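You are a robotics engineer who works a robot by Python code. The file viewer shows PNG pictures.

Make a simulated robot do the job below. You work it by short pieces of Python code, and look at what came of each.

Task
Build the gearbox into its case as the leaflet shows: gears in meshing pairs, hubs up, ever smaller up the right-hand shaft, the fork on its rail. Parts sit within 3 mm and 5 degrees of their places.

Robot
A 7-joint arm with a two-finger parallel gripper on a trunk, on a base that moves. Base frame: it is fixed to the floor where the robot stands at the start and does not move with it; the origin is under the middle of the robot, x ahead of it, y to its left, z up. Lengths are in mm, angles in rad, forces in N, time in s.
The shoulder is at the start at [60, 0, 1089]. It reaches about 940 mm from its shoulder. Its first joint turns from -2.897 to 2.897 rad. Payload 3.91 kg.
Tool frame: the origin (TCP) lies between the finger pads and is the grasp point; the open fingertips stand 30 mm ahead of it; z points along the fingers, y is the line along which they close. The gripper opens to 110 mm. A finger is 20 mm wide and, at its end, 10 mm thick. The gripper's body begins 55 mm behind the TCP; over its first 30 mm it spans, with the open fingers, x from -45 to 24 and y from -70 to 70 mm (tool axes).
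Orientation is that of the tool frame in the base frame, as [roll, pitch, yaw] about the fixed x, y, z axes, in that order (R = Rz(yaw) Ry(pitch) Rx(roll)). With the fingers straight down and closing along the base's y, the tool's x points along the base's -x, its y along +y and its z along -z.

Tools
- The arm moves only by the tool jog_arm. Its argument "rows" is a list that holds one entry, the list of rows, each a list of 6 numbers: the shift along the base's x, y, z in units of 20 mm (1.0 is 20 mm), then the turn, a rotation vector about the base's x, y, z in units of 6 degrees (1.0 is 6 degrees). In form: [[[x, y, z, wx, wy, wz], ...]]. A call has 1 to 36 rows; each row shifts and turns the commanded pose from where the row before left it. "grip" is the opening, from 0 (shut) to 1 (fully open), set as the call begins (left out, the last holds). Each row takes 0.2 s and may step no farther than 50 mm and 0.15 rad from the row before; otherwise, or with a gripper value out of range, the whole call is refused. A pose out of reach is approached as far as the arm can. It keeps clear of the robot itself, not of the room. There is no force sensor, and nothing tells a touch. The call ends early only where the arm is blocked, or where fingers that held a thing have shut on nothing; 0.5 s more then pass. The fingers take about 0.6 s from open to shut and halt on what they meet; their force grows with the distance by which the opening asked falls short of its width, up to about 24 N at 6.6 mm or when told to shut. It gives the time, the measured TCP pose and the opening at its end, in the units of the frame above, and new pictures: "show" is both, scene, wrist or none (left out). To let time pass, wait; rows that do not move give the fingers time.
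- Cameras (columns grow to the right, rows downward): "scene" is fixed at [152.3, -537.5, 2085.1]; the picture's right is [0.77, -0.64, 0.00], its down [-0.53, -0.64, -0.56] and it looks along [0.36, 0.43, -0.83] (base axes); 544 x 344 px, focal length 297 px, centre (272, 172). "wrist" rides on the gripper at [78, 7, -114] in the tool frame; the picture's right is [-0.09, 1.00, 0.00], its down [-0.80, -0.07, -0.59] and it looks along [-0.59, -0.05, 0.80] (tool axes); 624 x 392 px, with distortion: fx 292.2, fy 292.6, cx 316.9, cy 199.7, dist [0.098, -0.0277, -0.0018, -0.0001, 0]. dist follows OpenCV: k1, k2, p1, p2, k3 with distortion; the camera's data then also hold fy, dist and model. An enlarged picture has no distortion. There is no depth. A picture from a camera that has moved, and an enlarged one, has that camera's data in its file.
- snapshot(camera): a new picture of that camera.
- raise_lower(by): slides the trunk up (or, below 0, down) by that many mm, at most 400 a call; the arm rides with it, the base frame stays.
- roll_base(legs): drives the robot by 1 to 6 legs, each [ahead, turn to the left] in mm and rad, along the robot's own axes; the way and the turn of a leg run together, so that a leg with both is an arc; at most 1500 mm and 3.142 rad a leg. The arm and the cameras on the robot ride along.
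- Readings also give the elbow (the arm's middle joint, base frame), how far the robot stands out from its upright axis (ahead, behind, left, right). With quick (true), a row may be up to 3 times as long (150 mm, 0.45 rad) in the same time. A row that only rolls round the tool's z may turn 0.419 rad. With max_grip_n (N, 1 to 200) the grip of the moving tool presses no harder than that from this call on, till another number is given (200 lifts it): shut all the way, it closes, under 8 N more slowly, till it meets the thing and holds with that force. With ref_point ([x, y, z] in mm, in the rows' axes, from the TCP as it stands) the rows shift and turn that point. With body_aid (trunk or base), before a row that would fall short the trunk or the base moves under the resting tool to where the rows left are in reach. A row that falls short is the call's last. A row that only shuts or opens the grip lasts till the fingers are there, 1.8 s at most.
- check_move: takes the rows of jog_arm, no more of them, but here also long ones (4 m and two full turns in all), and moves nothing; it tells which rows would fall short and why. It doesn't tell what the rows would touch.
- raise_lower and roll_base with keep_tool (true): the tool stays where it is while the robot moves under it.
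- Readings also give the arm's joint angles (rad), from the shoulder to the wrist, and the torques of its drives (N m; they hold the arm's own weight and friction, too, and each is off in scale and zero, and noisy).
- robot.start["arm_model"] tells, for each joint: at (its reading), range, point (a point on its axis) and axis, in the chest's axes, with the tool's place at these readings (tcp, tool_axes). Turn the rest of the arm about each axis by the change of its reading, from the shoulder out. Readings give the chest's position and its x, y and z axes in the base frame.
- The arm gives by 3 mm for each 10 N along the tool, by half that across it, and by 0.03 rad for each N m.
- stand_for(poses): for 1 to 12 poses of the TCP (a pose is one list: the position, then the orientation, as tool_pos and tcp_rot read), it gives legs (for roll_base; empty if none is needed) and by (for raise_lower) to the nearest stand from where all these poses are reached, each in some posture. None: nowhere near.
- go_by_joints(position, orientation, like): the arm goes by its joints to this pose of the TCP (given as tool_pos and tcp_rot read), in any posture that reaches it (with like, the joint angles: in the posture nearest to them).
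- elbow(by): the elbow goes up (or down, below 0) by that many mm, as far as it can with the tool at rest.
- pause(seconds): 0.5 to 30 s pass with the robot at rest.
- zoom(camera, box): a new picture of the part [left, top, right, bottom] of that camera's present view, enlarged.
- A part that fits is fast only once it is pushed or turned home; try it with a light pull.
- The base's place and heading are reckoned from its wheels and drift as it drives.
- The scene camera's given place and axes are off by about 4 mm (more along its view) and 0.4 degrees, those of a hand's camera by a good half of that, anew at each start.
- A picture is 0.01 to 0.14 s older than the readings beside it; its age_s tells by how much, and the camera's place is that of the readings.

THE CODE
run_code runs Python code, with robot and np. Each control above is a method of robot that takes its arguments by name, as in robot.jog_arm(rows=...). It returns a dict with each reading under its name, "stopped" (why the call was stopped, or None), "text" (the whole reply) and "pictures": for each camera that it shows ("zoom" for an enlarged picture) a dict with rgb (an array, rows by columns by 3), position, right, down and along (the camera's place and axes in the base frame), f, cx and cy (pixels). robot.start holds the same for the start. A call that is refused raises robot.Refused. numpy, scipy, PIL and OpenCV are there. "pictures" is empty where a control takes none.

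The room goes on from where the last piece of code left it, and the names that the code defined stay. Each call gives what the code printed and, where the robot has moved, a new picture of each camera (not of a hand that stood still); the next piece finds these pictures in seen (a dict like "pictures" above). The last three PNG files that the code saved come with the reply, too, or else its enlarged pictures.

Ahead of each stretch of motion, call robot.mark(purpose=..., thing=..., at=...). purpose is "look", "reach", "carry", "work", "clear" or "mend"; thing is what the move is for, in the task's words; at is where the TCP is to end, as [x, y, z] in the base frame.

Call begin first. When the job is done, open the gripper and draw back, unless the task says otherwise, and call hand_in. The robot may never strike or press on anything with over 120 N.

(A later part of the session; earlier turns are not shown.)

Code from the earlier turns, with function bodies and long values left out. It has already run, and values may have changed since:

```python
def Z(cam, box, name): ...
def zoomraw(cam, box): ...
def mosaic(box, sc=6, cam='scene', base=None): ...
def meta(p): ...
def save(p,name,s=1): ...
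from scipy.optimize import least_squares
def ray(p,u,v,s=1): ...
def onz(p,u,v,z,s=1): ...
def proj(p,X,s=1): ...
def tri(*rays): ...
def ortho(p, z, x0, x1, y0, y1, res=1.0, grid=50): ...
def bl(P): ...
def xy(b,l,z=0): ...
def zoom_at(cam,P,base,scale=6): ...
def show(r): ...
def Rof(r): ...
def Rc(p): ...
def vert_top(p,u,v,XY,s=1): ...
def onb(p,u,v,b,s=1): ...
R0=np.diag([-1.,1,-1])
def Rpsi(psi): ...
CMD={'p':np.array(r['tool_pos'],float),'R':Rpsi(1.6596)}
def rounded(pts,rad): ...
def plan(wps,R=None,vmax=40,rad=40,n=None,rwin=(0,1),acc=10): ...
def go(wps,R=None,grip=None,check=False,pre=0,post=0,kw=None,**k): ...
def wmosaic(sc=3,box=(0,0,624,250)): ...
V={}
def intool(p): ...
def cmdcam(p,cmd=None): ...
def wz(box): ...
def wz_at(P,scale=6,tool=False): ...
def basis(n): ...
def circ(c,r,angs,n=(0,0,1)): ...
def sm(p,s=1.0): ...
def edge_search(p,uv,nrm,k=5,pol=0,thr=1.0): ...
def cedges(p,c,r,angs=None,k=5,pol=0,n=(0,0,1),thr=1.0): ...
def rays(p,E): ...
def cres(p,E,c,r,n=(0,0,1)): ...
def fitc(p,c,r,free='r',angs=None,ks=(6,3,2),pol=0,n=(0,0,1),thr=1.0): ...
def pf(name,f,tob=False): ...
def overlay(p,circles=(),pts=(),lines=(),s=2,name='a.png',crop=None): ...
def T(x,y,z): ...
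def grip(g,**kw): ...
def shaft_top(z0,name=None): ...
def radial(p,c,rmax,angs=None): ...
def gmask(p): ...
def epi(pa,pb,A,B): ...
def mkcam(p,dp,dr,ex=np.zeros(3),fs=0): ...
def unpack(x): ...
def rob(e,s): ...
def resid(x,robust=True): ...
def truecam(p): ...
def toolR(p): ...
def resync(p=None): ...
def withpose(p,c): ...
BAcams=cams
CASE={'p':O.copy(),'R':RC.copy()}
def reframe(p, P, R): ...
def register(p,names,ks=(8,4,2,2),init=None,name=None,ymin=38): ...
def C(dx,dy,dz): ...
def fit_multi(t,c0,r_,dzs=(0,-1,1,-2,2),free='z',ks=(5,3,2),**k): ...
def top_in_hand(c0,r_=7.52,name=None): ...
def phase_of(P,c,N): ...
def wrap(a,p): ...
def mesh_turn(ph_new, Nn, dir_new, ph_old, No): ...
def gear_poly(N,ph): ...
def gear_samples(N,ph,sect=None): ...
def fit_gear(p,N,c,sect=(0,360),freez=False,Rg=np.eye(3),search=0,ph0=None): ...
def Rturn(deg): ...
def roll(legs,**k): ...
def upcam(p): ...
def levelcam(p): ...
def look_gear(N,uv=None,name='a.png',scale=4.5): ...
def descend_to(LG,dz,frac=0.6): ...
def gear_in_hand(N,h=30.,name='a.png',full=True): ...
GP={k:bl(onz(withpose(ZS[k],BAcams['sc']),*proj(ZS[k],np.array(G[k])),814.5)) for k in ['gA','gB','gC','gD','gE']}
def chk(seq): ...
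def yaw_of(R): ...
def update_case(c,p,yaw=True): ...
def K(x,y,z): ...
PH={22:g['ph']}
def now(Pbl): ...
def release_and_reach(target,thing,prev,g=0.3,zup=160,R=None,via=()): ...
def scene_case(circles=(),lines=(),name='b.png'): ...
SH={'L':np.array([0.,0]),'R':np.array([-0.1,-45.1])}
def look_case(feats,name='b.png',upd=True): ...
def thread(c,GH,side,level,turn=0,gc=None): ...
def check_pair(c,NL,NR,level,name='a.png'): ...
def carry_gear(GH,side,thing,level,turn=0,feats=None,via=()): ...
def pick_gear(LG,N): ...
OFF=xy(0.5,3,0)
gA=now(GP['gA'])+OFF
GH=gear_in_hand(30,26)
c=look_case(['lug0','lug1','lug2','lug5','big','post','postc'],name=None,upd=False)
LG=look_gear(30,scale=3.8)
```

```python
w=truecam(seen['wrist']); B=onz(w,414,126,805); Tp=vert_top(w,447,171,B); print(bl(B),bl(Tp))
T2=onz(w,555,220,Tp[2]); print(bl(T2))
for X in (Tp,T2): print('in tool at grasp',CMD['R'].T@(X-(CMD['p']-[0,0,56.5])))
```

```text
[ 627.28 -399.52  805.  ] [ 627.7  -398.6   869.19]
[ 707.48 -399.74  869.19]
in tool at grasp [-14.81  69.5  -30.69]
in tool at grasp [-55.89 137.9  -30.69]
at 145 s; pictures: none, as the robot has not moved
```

```python
GH=pick_gear(LG,30)
assert -28.2<GH['hub']['c'][2]<-24 and abs(GH['hub']['c'][0])<3
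turn=mesh_turn(GH['g']['ph'],30,90,PH[(30,False)],30); print('turn',turn)
c=carry_gear(GH,'R','top gear for the right-hand shaft',3,turn+0.2,via=[xy(600,-200,992)])
GH=gear_in_hand(30,26)
zm=withpose(wz_at(K(0,0,65),3.6),c); gm=fit_gear(zm,30,[0,0,62],(100,240),search=.5)
overlay(zm,[],[],[gm['line']],name='c.png')
tl=mesh_turn(GH['g']['ph']+np.degrees(yaw_of(c['R'])),30,90,gm['ph'],30); print('turn left',tl)
```

```text
t 146.0 stop None pos [ 615.7 -340.5  839.5] bl [ 562.54 -422.58  839.5 ] rot [3.139, -0.002, 2.234] w 33.4
  q [1.894, 0.579, -0.257, 2.491, 1.018, 0.166, -0.485] tau [-0.8, -18.76, -0.39, -1.36, 0.15, 0.06, 0.11] base [345.4, -281.2, 1.726] chest [345.5, -279.4, 1088.6]
  rows 6 meas-cmd [ 0.43 -1.29  0.9 ] rot err mrad [ 4.13 -1.26 -2.43]
t 146.6 stop None pos [ 615.4 -339.7  839.8] bl [ 562.36 -421.75  839.8 ] rot [3.138, -0.002, 2.234] w 25.1
  q [1.897, 0.576, -0.251, 2.494, 1.019, 0.164, -0.487] tau [-0.41, -17.89, 0.43, -0.67, 0.16, 0.07, 0.1] base [345.4, -281.2, 1.726] chest [345.5, -279.4, 1088.6]
  meas-cmd [ 0.13 -0.49  1.2 ] rot err mrad [ 4.75 -2.05 -2.43]
hub [ -1.34  -0.16 -25.88] r 13.00 mad 0.026 n 84
bore near side [ -1.5   -0.02 -25.88] r 8.80 mad 0.020 n 41
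gear 30 [ -1.35  -0.16 -32.88] phase 5.53 score 2.65 mad 0.23 n 86/87
turn 0.20018279012897722
t 151.9 stop None pos [621.  249.7 974.5] bl [649.62 161.18 974.5 ] rot [3.139, 0.001, -2.994] w 25.1
  q [0.417, 0.668, -0.405, 1.63, 0.316, 0.904, 0.637] tau [-0.33, -25.72, -2.49, -7.82, 0.17, 0.03, 0.04] base [345.4, -281.2, 1.726] chest [345.5, -279.3, 1088.6]
  rows 24 meas-cmd [-1.82  0.14  2.58] rot err mrad [ 2.71 -0.61 -1.43]
reg [ 0.01  0.1  -1.37  0.46  1.67 -0.09] {'lug0': (68, 0.11), 'lug1': (72, 0.09), 'lug2': (72, 0.09), 'lug5': (72, 0.07), 'big': (72, 0.23), 'post': (72, 0.24), 'postc': (72, 0.16)}
  TCP in case [ -0.82 -45.88 143.03] tilt/yaw mrad [ 2.65 -3.09  5.54]
case now [652.09 206.67 828.89] 0.1420351887724563
hub [ -1.44  -0.2  -25.46] r 13.00 mad 0.031 n 84
bore near side [ -1.67  -0.16 -25.46] r 8.80 mad 0.058 n 40
gear 30 [ -1.48  -0.22 -32.46] phase 5.41 score 2.29 mad 0.23 n 82/87
gear 30 [-0.01 -0.16 62.  ] phase 0.75 score 2.47 mad 0.24 n 88/92
turn left -0.4748965837671477
at 152 s; pictures: scene, wrist, b.png, a.png, c.png
```

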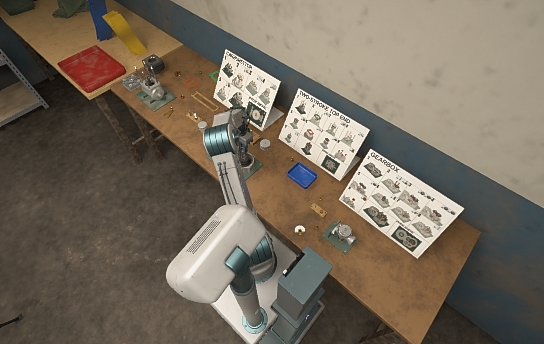

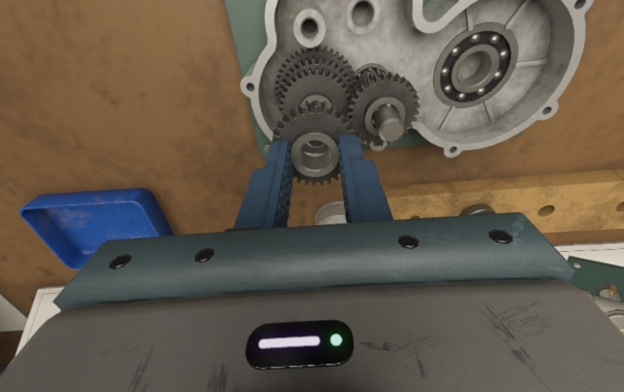

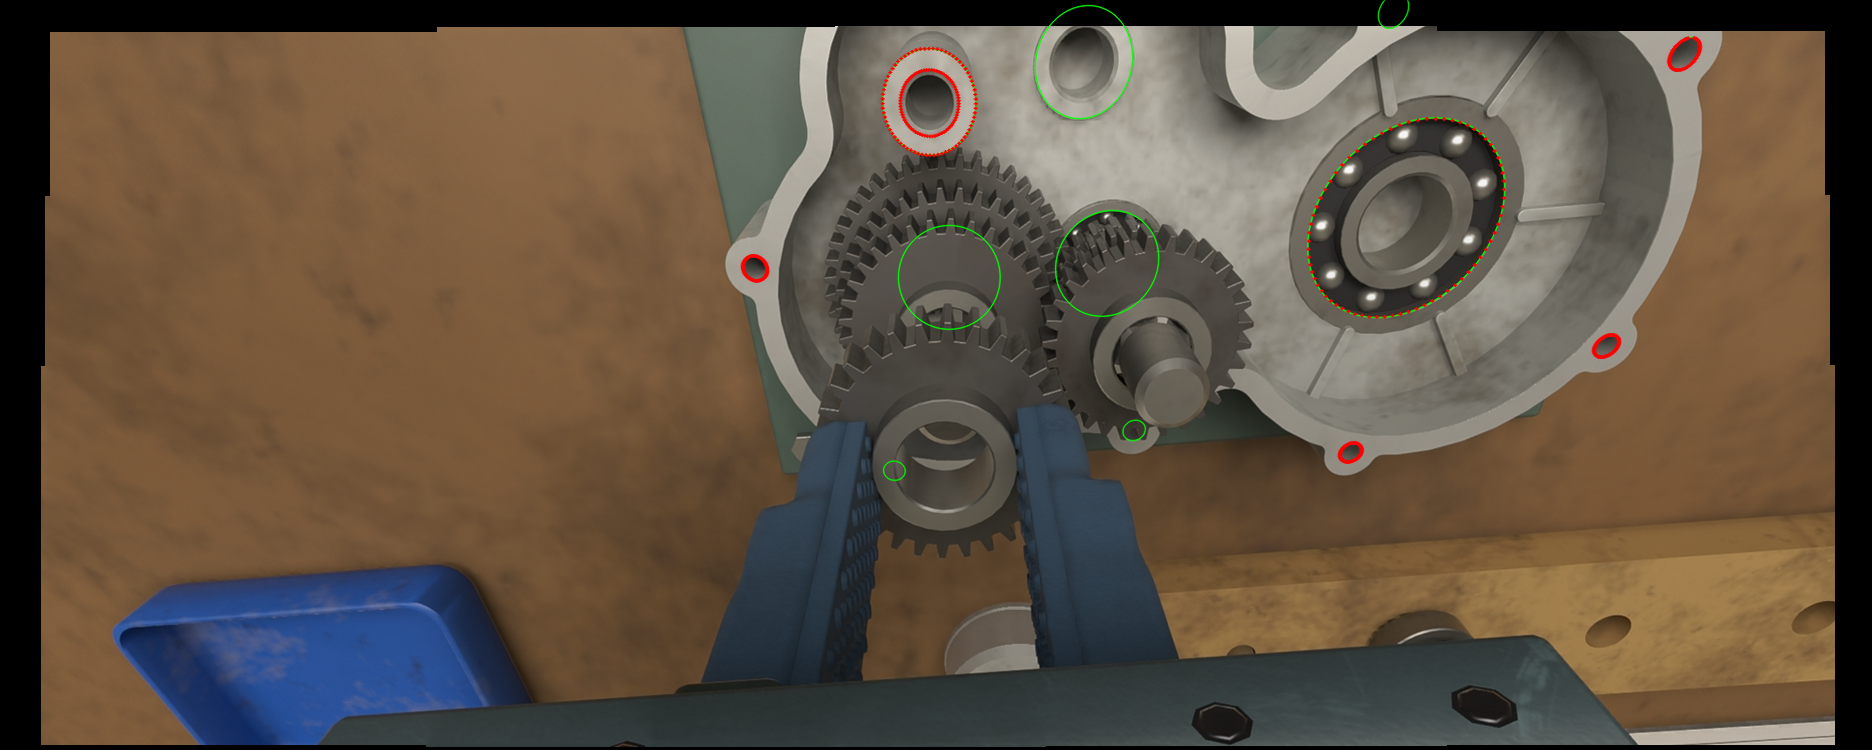

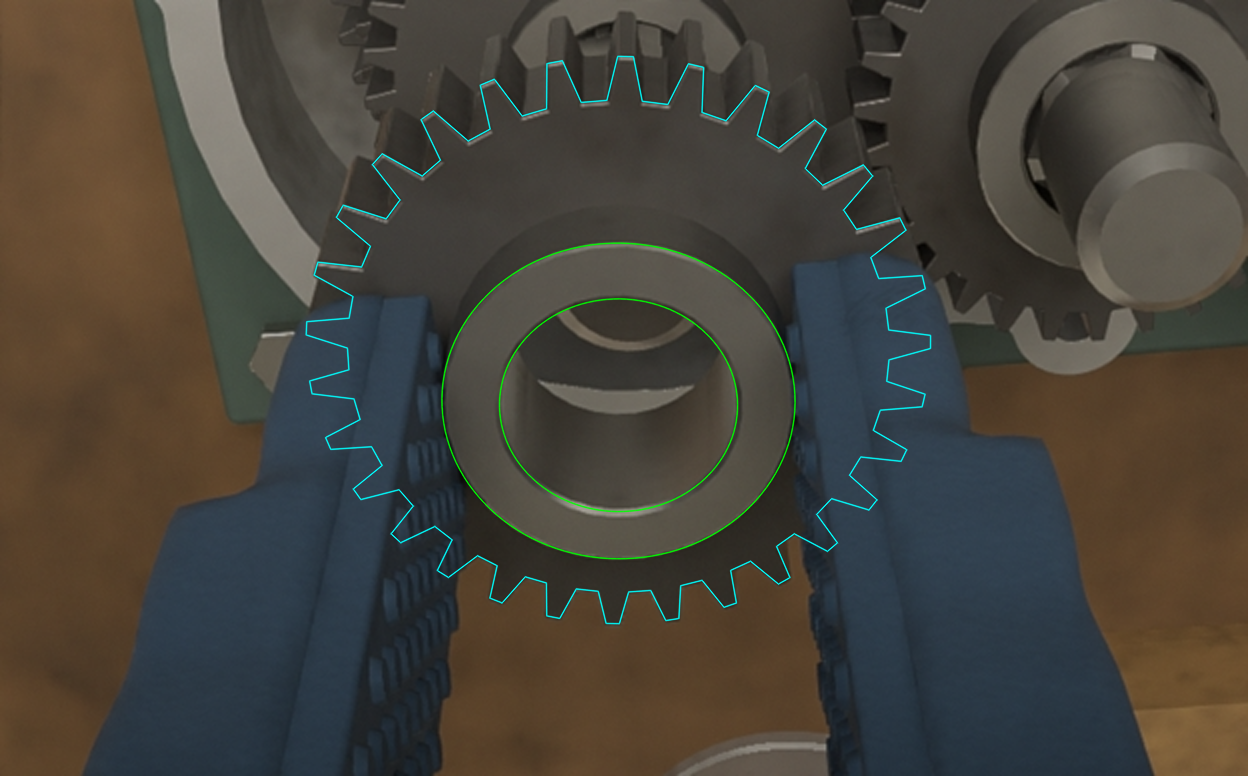

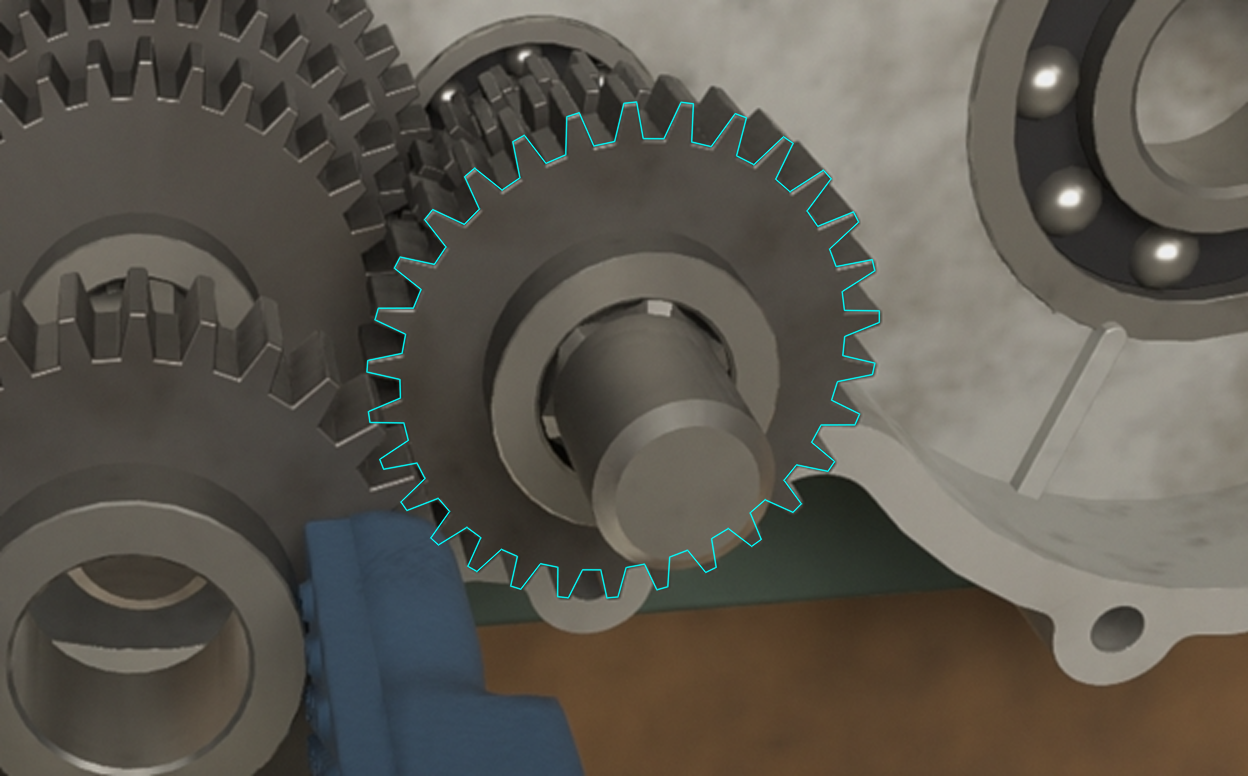

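```python
r=thread(c,GH,'R',3.02,tl)
c=look_case(['lug1','lug2','lug5','lug8','big','post','postc'],name='b.png',upd=False)
check_pair(c,30,30,3)
```

```text
shift [2.2 0.9]
t 154.0 stop None pos [623.7 250.8 925.1] bl [652.45 161.9  925.1 ] rot [-3.141, -0.001, -3.005] w 25.1
  q [0.442, 0.752, -0.377, 1.637, 0.351, 0.822, 0.62] tau [0.21, -23.31, -2.04, -6.6, 0.21, -1.17, 0.07] base [345.4, -281.2, 1.726] chest [345.2, -279.7, 1088.7]
  rows 9 meas-cmd [-1.17  0.04  2.67] rot err mrad [-0.73  0.91 -4.14]
reg [ 1.12  0.01 -1.15  1.59 -0.25 -0.6 ] {'lug1': (72, 0.07), 'lug2': (72, 0.09), 'lug5': (72, 0.06), 'big': (71, 0.36), 'post': (72, 0.3), 'postc': (71, 0.12)}
  TCP in case [  1.82 -44.21  94.6 ] tilt/yaw mrad [-0.61  0.88 -3.16]
gear 30 [-0.04 -0.21 62.  ] phase 0.70 score 2.49 mad 0.17 n 81/87
gear 30 [  0.3  -44.46  62.  ] phase 5.33 score 2.61 mad 0.20 n 84/87
at 154 s; pictures: scene, wrist, b.png, a.png
```

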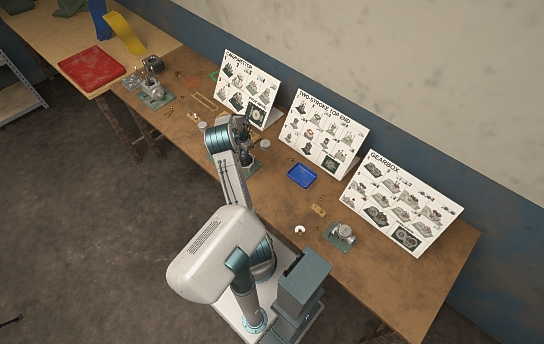

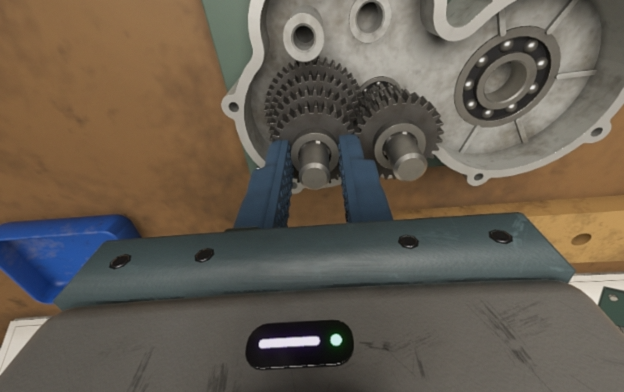

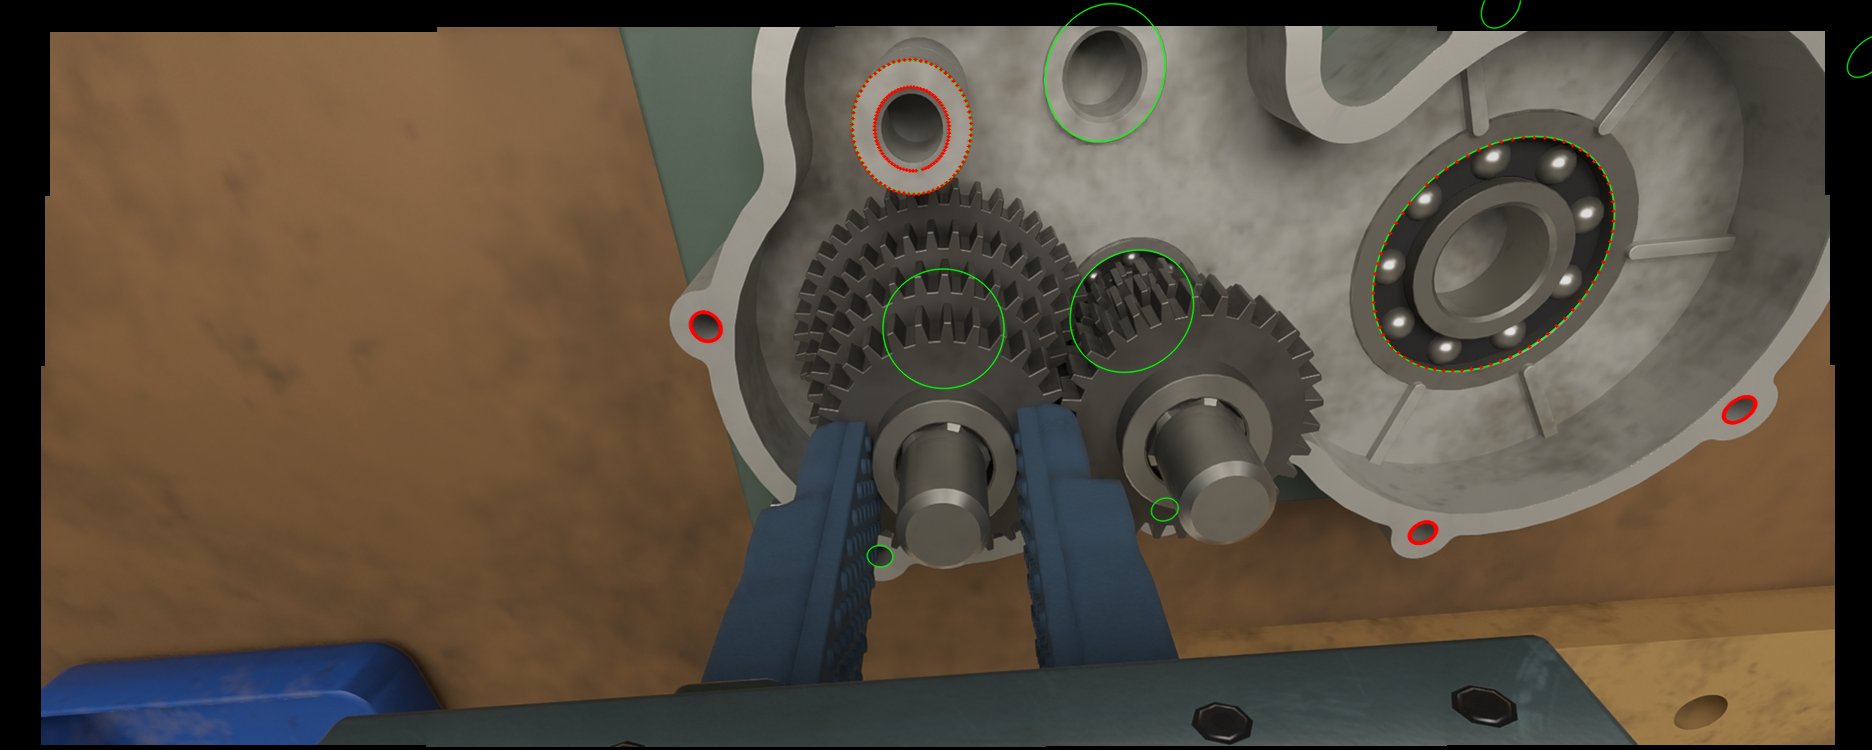

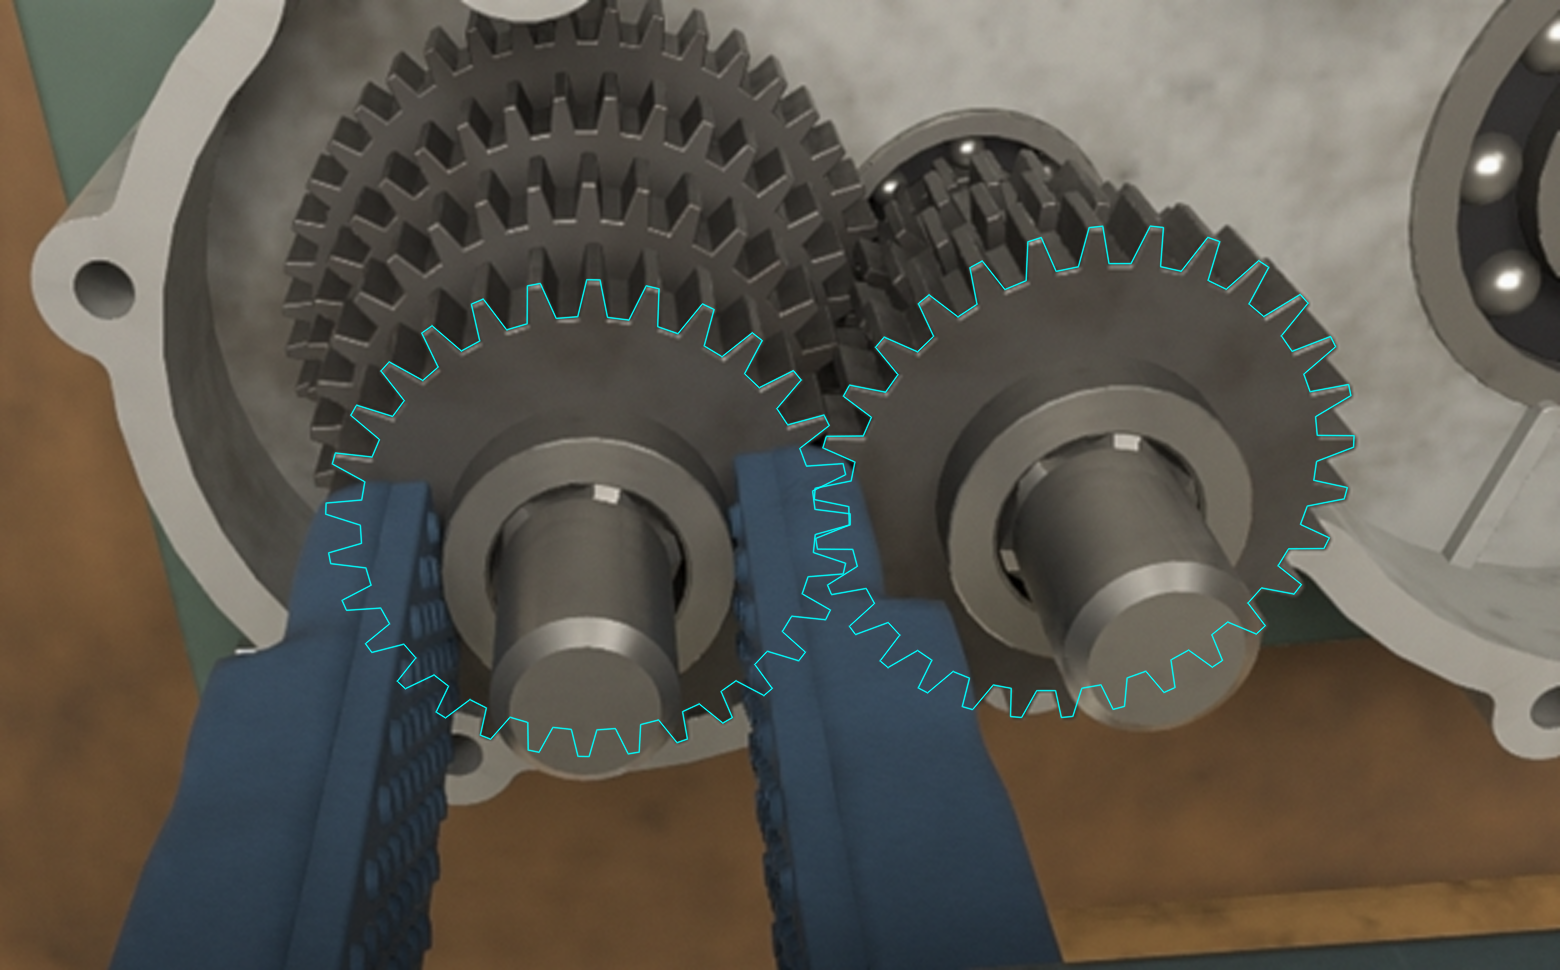

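```python
p=CMD['p'].copy()
robot.mark(purpose='clear',thing='top gear for the right-hand shaft',at=K(25,-20,170).tolist())
grip(0.3)
r=go([[p[0],p[1],K(0,0,165)[2]],K(25,-20,170)],vmax=28,acc=8,rad=25)
robot.mark(purpose='reach',thing='selector drum',at=xy(808,330,905).tolist())
r=roll([[645,0]],keep_tool=True)
V['wS']=wmosaic(); save(V['wS'],'a.png')
scene_case([([0,0,69],13),([0,-45,69],13)],name='c.png')
```

```text
t 154.6 stop None pos [625.5 251.1 925.6] bl [654.27 161.95 925.6 ] rot [-3.141, -0.001, -3.005] w 33.6
  q [0.442, 0.754, -0.377, 1.634, 0.351, 0.822, 0.62] tau [-0.91, -24.05, -2.56, -5.01, 0.07, -0.24, 0.11] base [345.4, -281.2, 1.726] chest [345.3, -279.6, 1088.6]
  meas-cmd [0.63 0.34 3.17] rot err mrad [-0.73  0.91 -4.14]
t 156.3 stop None pos [643.  279.9 997.7] bl [675.6  188.04 997.7 ] rot [-3.141, -0.003, -3.005] w 33.4
  q [0.443, 0.723, -0.41, 1.447, 0.312, 1.037, 0.667] tau [-1.15, -28.15, -2.66, -7.42, 0.19, 0.0, 0.06] base [345.4, -281.2, 1.726] chest [345.5, -279.3, 1088.6]
  rows 6 meas-cmd [-1.71  1.07 -1.19] rot err mrad [-1.    2.89 -4.14]
t 169.5 stop None pos [647.5 282.9 998.4] bl [680.47 190.39 998.4 ] rot [3.141, 0.0, -3.009] w 33.4
  q [1.517, 0.407, -0.641, 2.053, 0.34, 0.785, -0.775] tau [-0.4, -17.04, -2.09, -6.75, 0.22, 0.26, 0.06] base [251.1, 362.3, 1.72] chest [250.7, 362.5, 1089.1]
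{}
base bl [ 298.54  324.24 1089.1 ]
resync [647.98 283.04 998.14] [680.96 190.47 998.14] [ 0.38 -2.26  0.73]
at 170 s; pictures: scene, wrist, a.png, c.png
```

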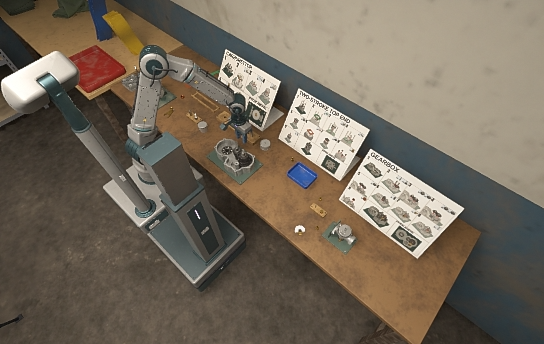

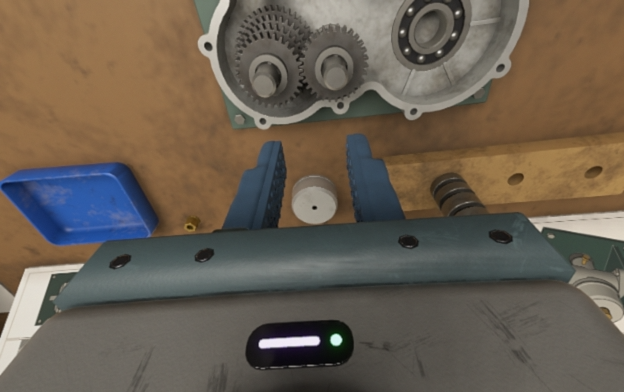

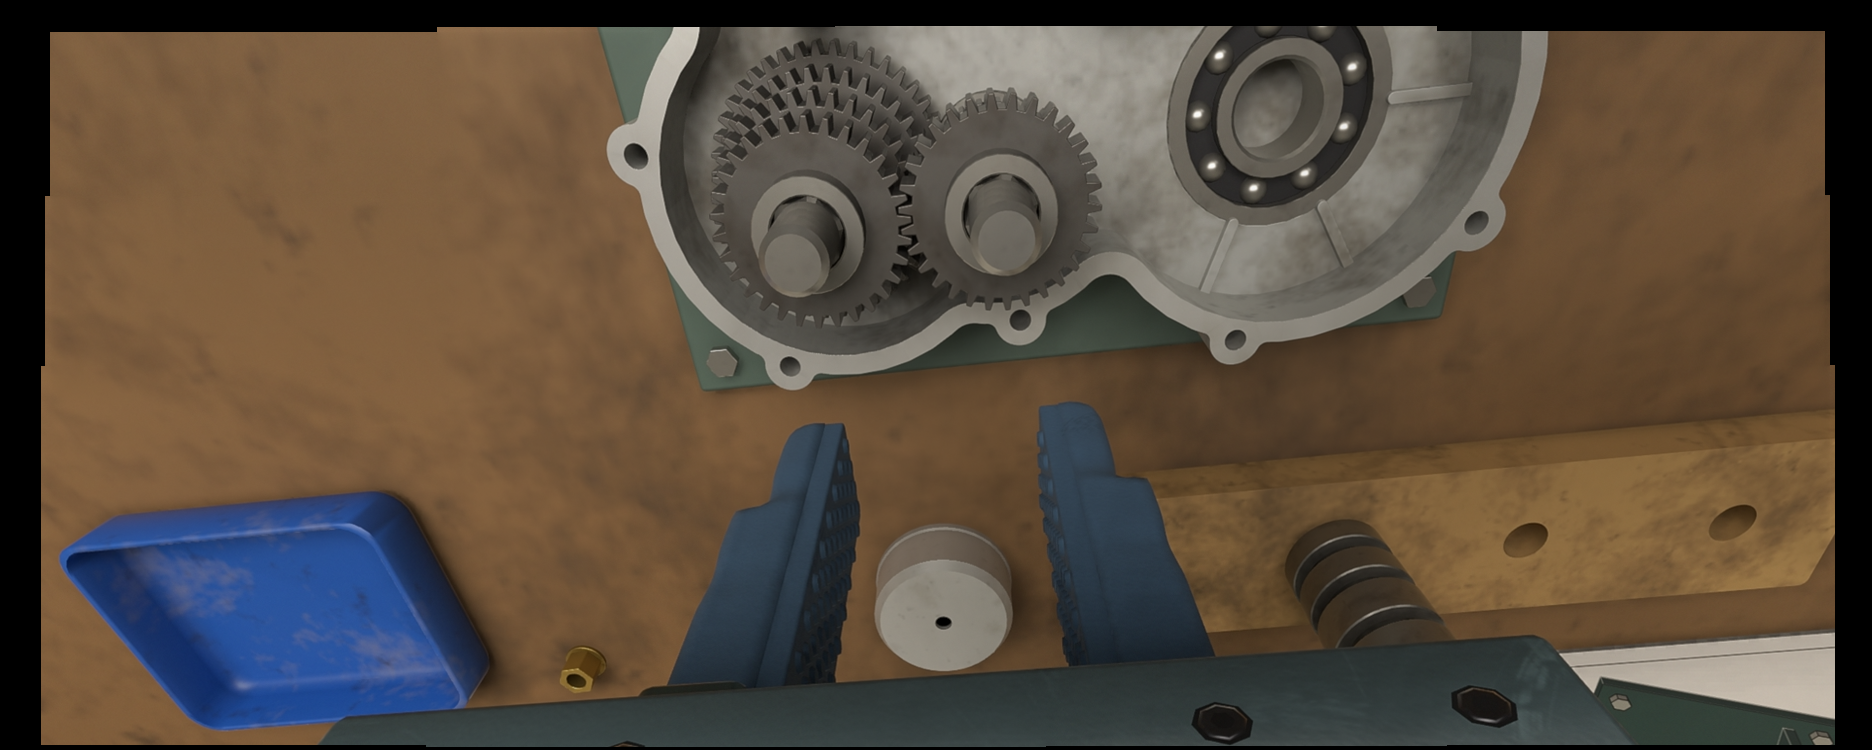

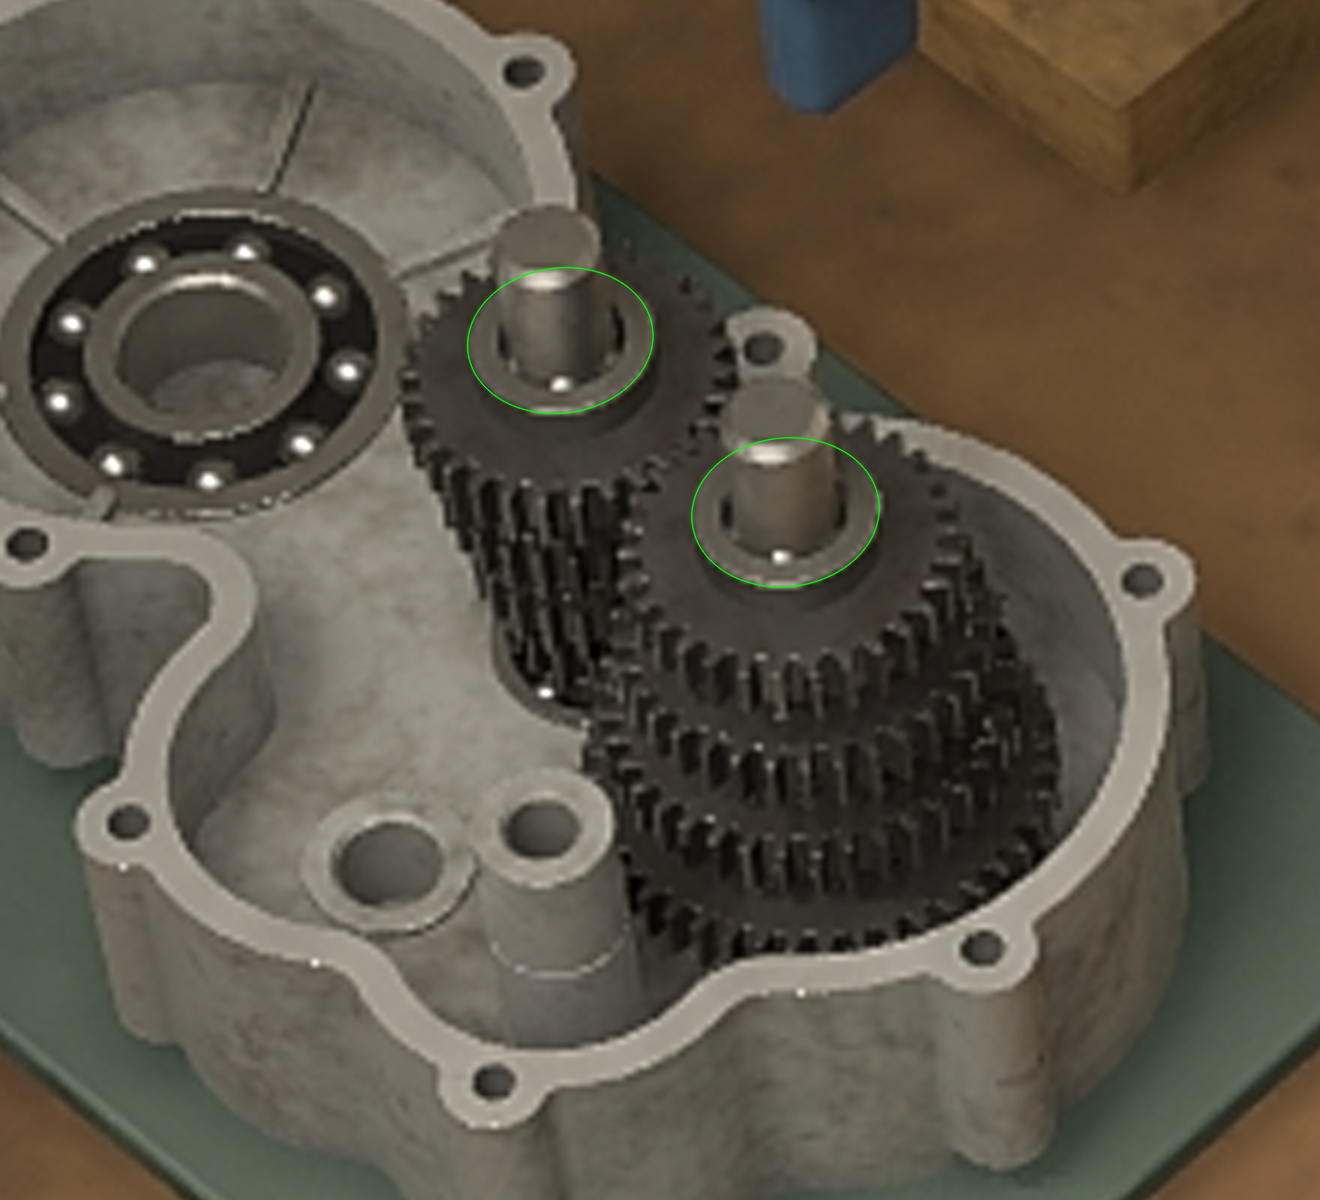

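```python
cS=register(V['wS'],['lug1','lug2','lug3','lug4','lug5','big'],init={'lug1':(1477,223),'lug2':(1235,340),'lug3':(1020,320),'lug4':(790,366),'lug5':(635,156)},ks=(4,2,2))
update_case(cS,V['wS'])
for s_ in SH.values(): pf('top',fitc(cS,[s_[0],s_[1],91.1],5.95,free='')); pf('hub',fitc(cS,[s_[0],s_[1],68.8],12.9,free='',pol=-1))
w3=BAcams['w3']; f=fitc(w3,onz(w3,579,466,909),5.7); pf('drum top',f,True)
dp=now([809.5,327,955])
r=go([np.r_[dp[:2],998],dp],Rpsi(CASE['a']),grip=0.5,vmax=35,acc=9,rad=40)
zd=wz_at([0,0,80],3,tool=True); save(zd,'a.png',2)
V['wD']=wmosaic(); save(V['wD'],'b.png')
save(V['w4']['rgb'][280:720,100:740],'c.png',2)
```

```text
reg [-4.03  1.22 -0.93  0.72  1.48 -4.94] {'lug1': (72, 0.11), 'lug2': (72, 0.07), 'lug3': (72, 0.02), 'lug4': (72, 0.09), 'lug5': (72, 0.05), 'big': (53, 0.15)}
  TCP in case [ 25.29 -15.29 167.85] tilt/yaw mrad [  0.78  -0.8  -12.24]
case now [655.55 205.55 830.29] 0.14703000341235567
top [-0.17 -0.09 91.1 ] r 5.95 mad 0.044 n 86
hub [ 0.22 -0.14 68.8 ] r 12.90 mad 0.051 n 84
top [ -0.26 -45.1   91.1 ] r 5.95 mad 0.027 n 81
hub [  0.08 -44.94  68.8 ] r 12.90 mad 0.035 n 75
drum top [811.22 325.37 909.  ] r 7.10 mad 0.015 n 83
t 172.1 stop None pos [759.  443.6 955.2] bl [813.18 334.08 955.2 ] rot [-3.141, -0.003, -3.001] w 55.2
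  q [1.292, 0.654, -0.525, 1.77, 0.424, 0.834, -0.438] tau [-0.63, -24.87, -3.27, -6.19, 0.09, 0.02, 0.09] base [251.1, 362.2, 1.72] chest [250.9, 362.8, 1089.1]
  rows 11 meas-cmd [-0.43  0.59  0.2 ] rot err mrad [-1.02  2.88 -6.44]
at 172 s; pictures: scene, wrist, a.png, b.png, c.png
```

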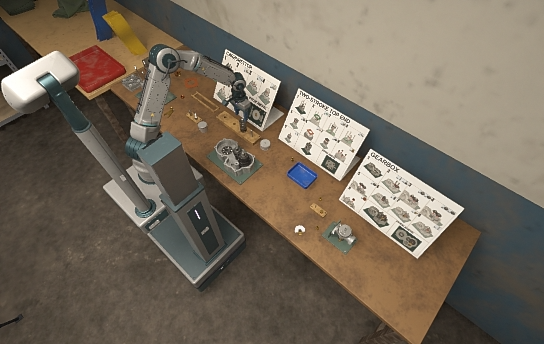

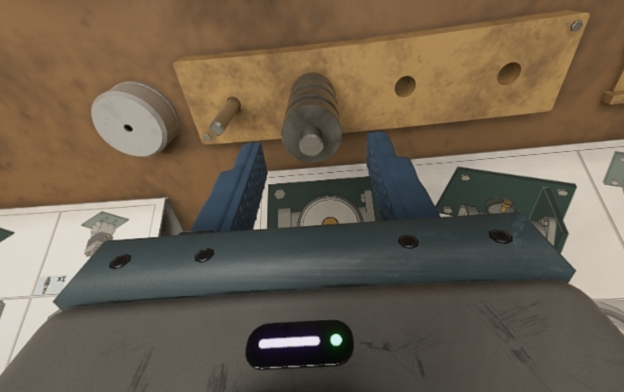

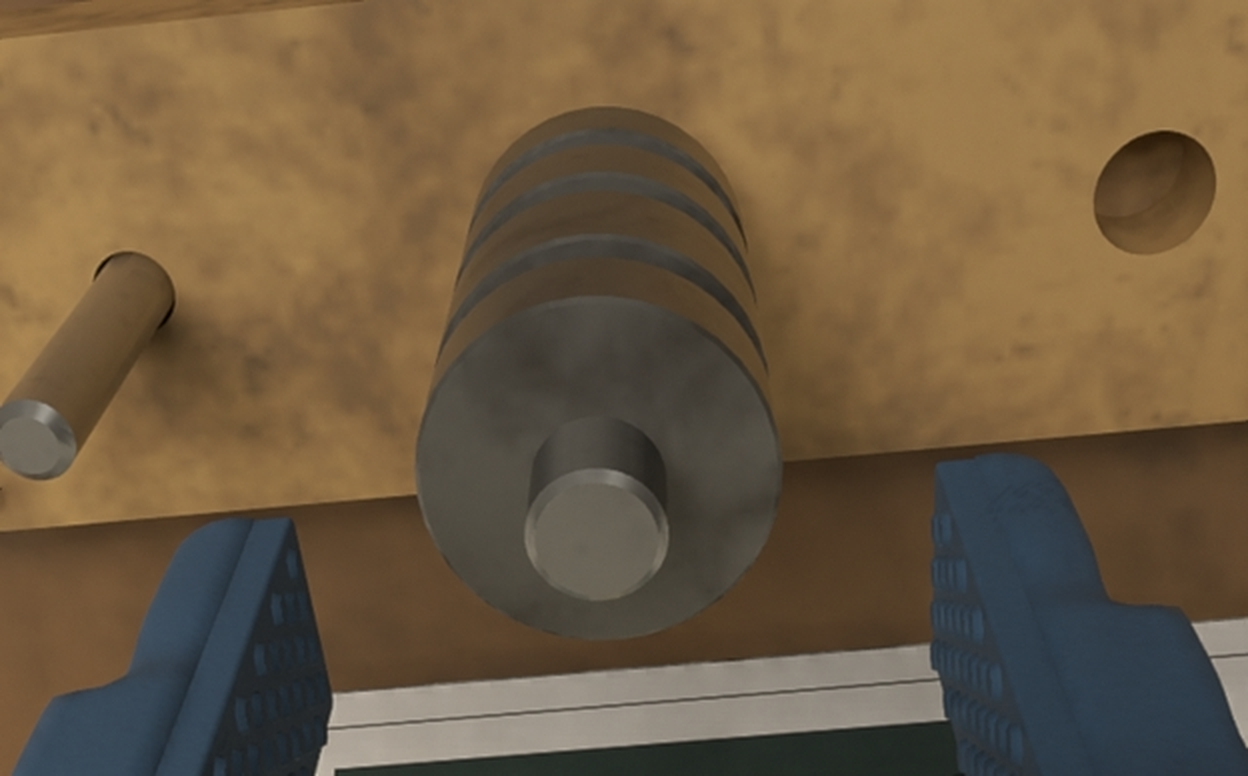

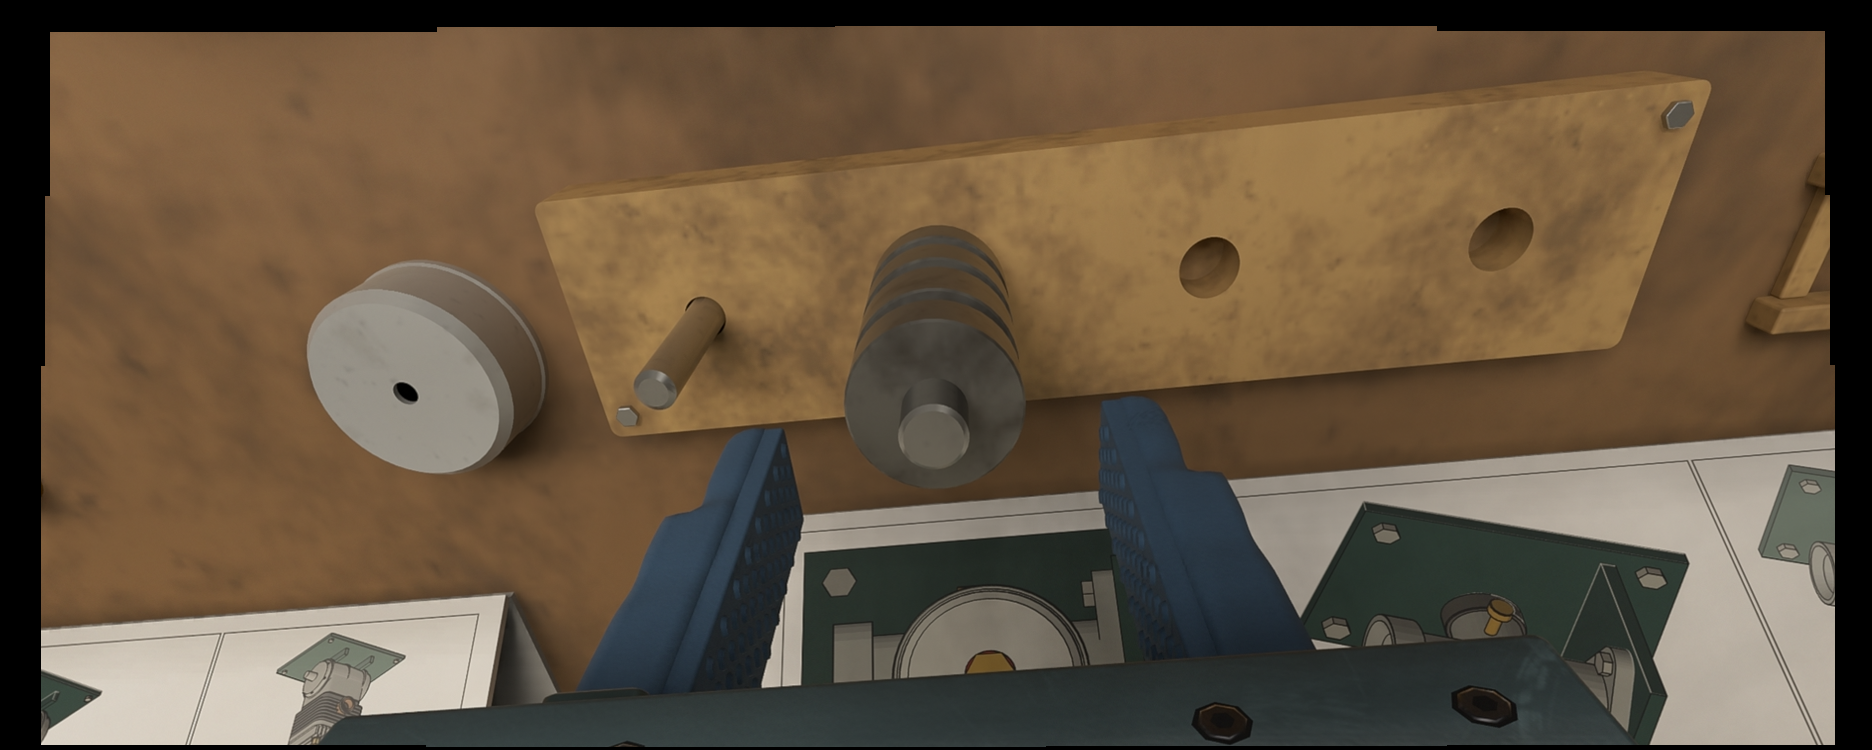

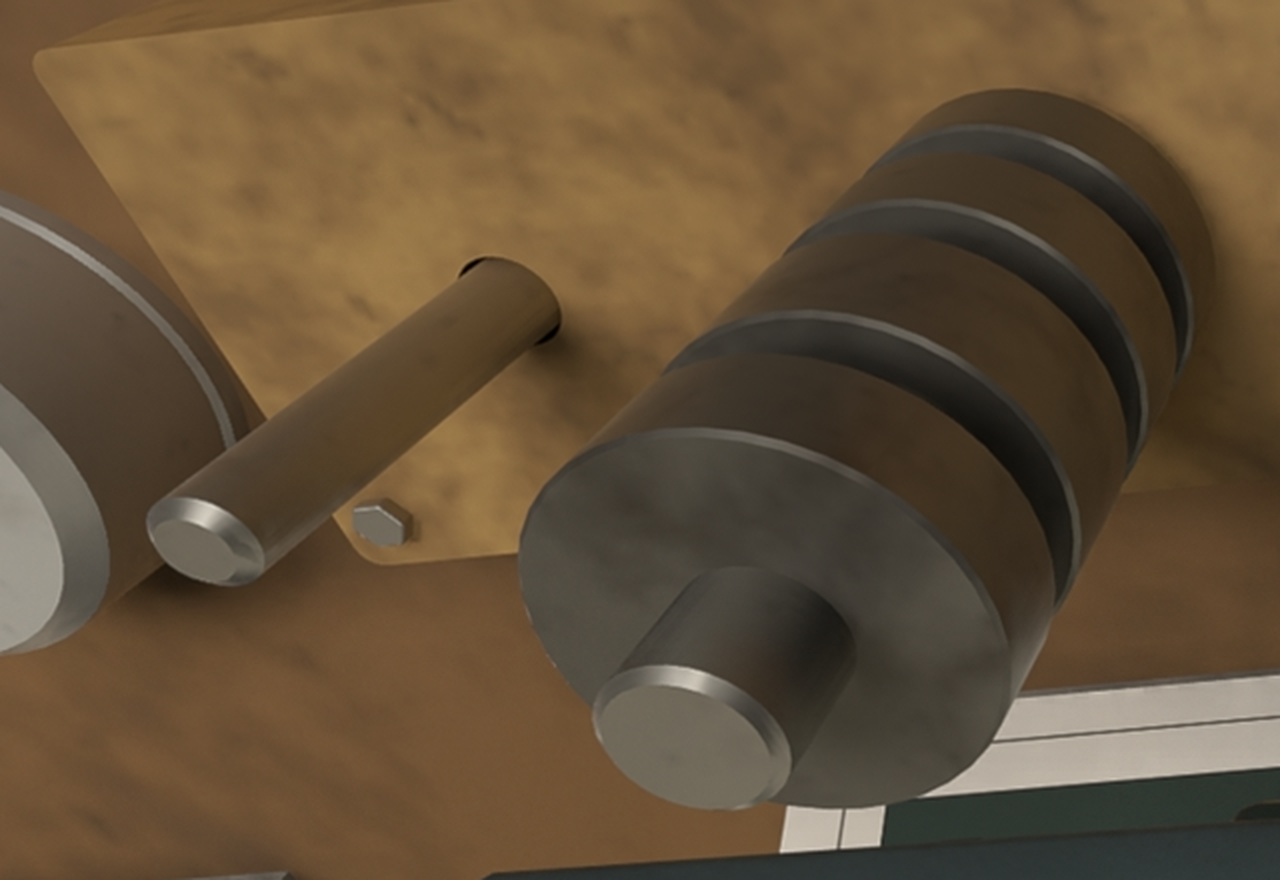

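```python
w3,w4=BAcams['w3'],BAcams['w4']
def fit_multi_view(obs,c,r_,fixr=False):
    s=least_squares(lambda x:np.concatenate([cres(p,E,x[:3],r_ if fixr else x[3]) for p,E in obs]),list(c)+[r_],loss='cauchy',f_scale=.06); return s.x[:3],s.x[3]
for nm,a,b,z_,r_ in [('spindle',(580,466),(100+692/2,280+737/2),909,7.1),('shoulder',(600,434),(100+765/2,280+618/2),895,19),('rail',(369,420),(100+205/2,280+541/2),870,4.9)]:
    fa=fitc(w3,onz(w3,*a,z_),r_); fb=fitc(w4,onz(w4,*b,z_),r_,ks=(9,5,3,2))
    c_,rr=fit_multi_view([(w3,fa['E']),(w4,fb['E'])],fa['c'],r_); print(nm,bl(c_),rr,fa['n'],fb['n'])
t,Rm,psi=levelcam(zd)
f1=fitc(t,onz(t,596,535,-47,2),7.03,free='z'); pf('spindle',f1)
f2=fitc(t,onz(t,599,470,-60,2),19,free='z',ks=(7,4,2)); pf('shoulder',f2)
cx_,cy_=f2['c'][:2]
for v in (106,128,143,172,192,234,258,297):
    o,d=ray(t,604,v,2); print(v,(o+d*(cx_-19-o[0])/d[0])[2]-f2['c'][2])
overlay(t,[(f1['c'],7),(f2['c'],19)],[f2['E']])
```

```text
spindle [810.8  325.88 909.94] 7.064416221236727 83 90
shoulder [810.82 325.9  896.36] 19.06491288774126 77 75
rail [810.68 258.76 871.4 ] 5.0591811291332185 82 79
spindle [  1.48  -2.74 -44.61] r 7.03 mad 0.014 n 87
shoulder [  1.43  -2.74 -57.93] r 19.00 mad 0.034 n 82
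106 -74.19693951195856
128 -62.98222033224197
143 -55.823550223739055
172 -42.983282239806094
192 -34.81769408738602
234 -19.254236007994614
258 -11.205300801486992
297 0.7516957116701874
at 172 s; pictures: a.png
```

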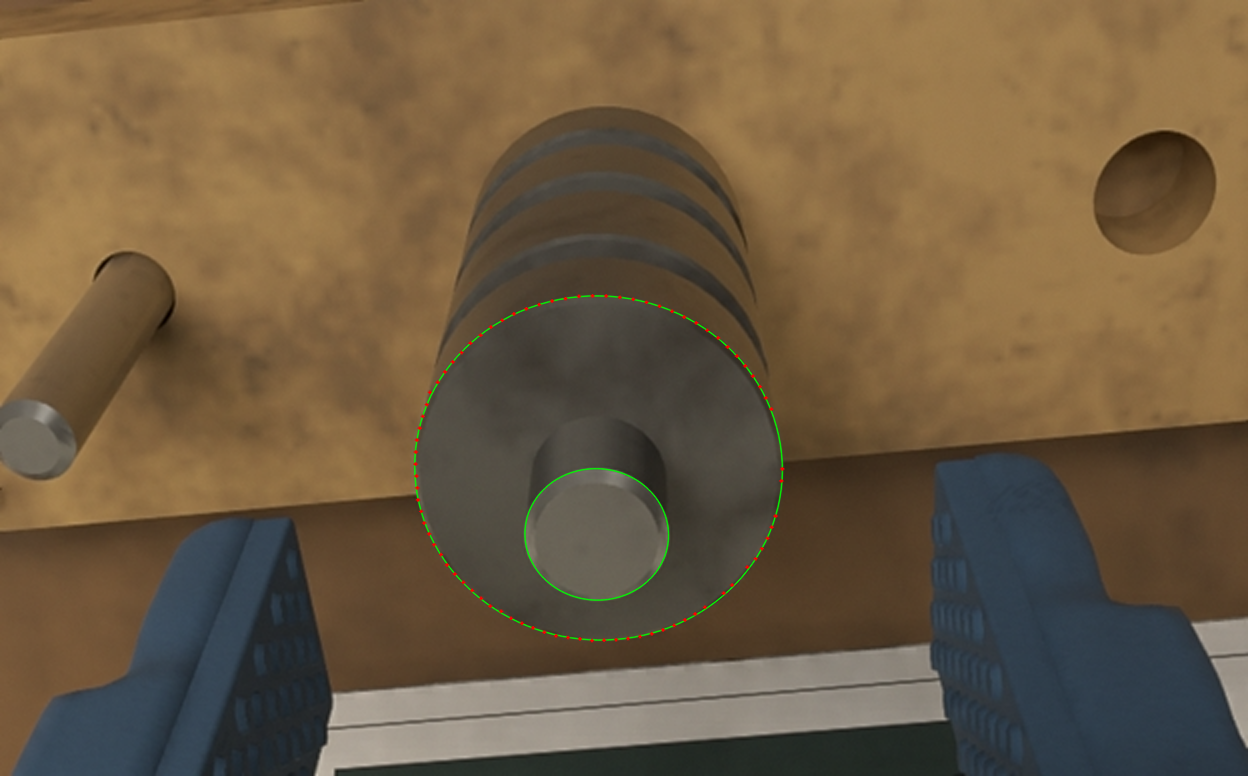

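```python
r=descend_to(dict(hub=dict(c=f2['c']),psi=psi,Rm=Rm),52.4)
r=grip(0)
def drum_in_hand(c0,name='a.png'):
    z=wz_at(R0@np.array(c0),3.2,tool=True); t=upcam(z)
    f2=fit_multi(t,c0,19.0,ks=(6,3,2)); pf('shoulder',f2)
    f1=fit_multi(t,f2['c']+[0,0,13.4],7.02); pf('spindle',f1)
    overlay(t,[(f1['c'],7),(f2['c'],19),(f2['c']-[0,0,76],19),(f2['c']-[0,0,20],19)],name=name)
    return f2['c'],f1['c'],t
DH=drum_in_hand([0,-.25,-5.7])
```

```text
t 173.5 stop None pos [760.7 442.4 900.3] bl [814.69 332.65 900.3 ] rot [-3.141, -0.003, -2.999] w 55.2
  q [1.337, 0.747, -0.471, 1.78, 0.476, 0.735, -0.483] tau [-0.41, -26.2, -3.34, -5.4, 0.15, -0.03, 0.1] base [251.1, 362.2, 1.72] chest [250.7, 362.8, 1089.1]
  rows 6 meas-cmd [-0.49  1.65 -2.3 ] rot err mrad [-1.83  4.77 -4.44]
t 174.5 stop None pos [760.8 441.7 902.6] bl [814.69 331.95 902.6 ] rot [-3.141, -0.003, -2.999] w 37.9
  q [1.339, 0.747, -0.471, 1.777, 0.476, 0.737, -0.483] tau [-0.45, -25.48, -3.11, -5.45, 0.18, -0.02, 0.06] base [251.1, 362.2, 1.72] chest [250.6, 362.8, 1089.1]
  meas-cmd [-0.39  0.95  0.  ] rot err mrad [-1.83  4.77 -4.44]
shoulder [ 1.25 -0.48 -7.44] r 19.00 mad 0.025 n 80
spindle [-1.   -0.31  8.91] r 7.02 mad 0.022 n 88
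at 175 s; pictures: scene, wrist, a.png
```

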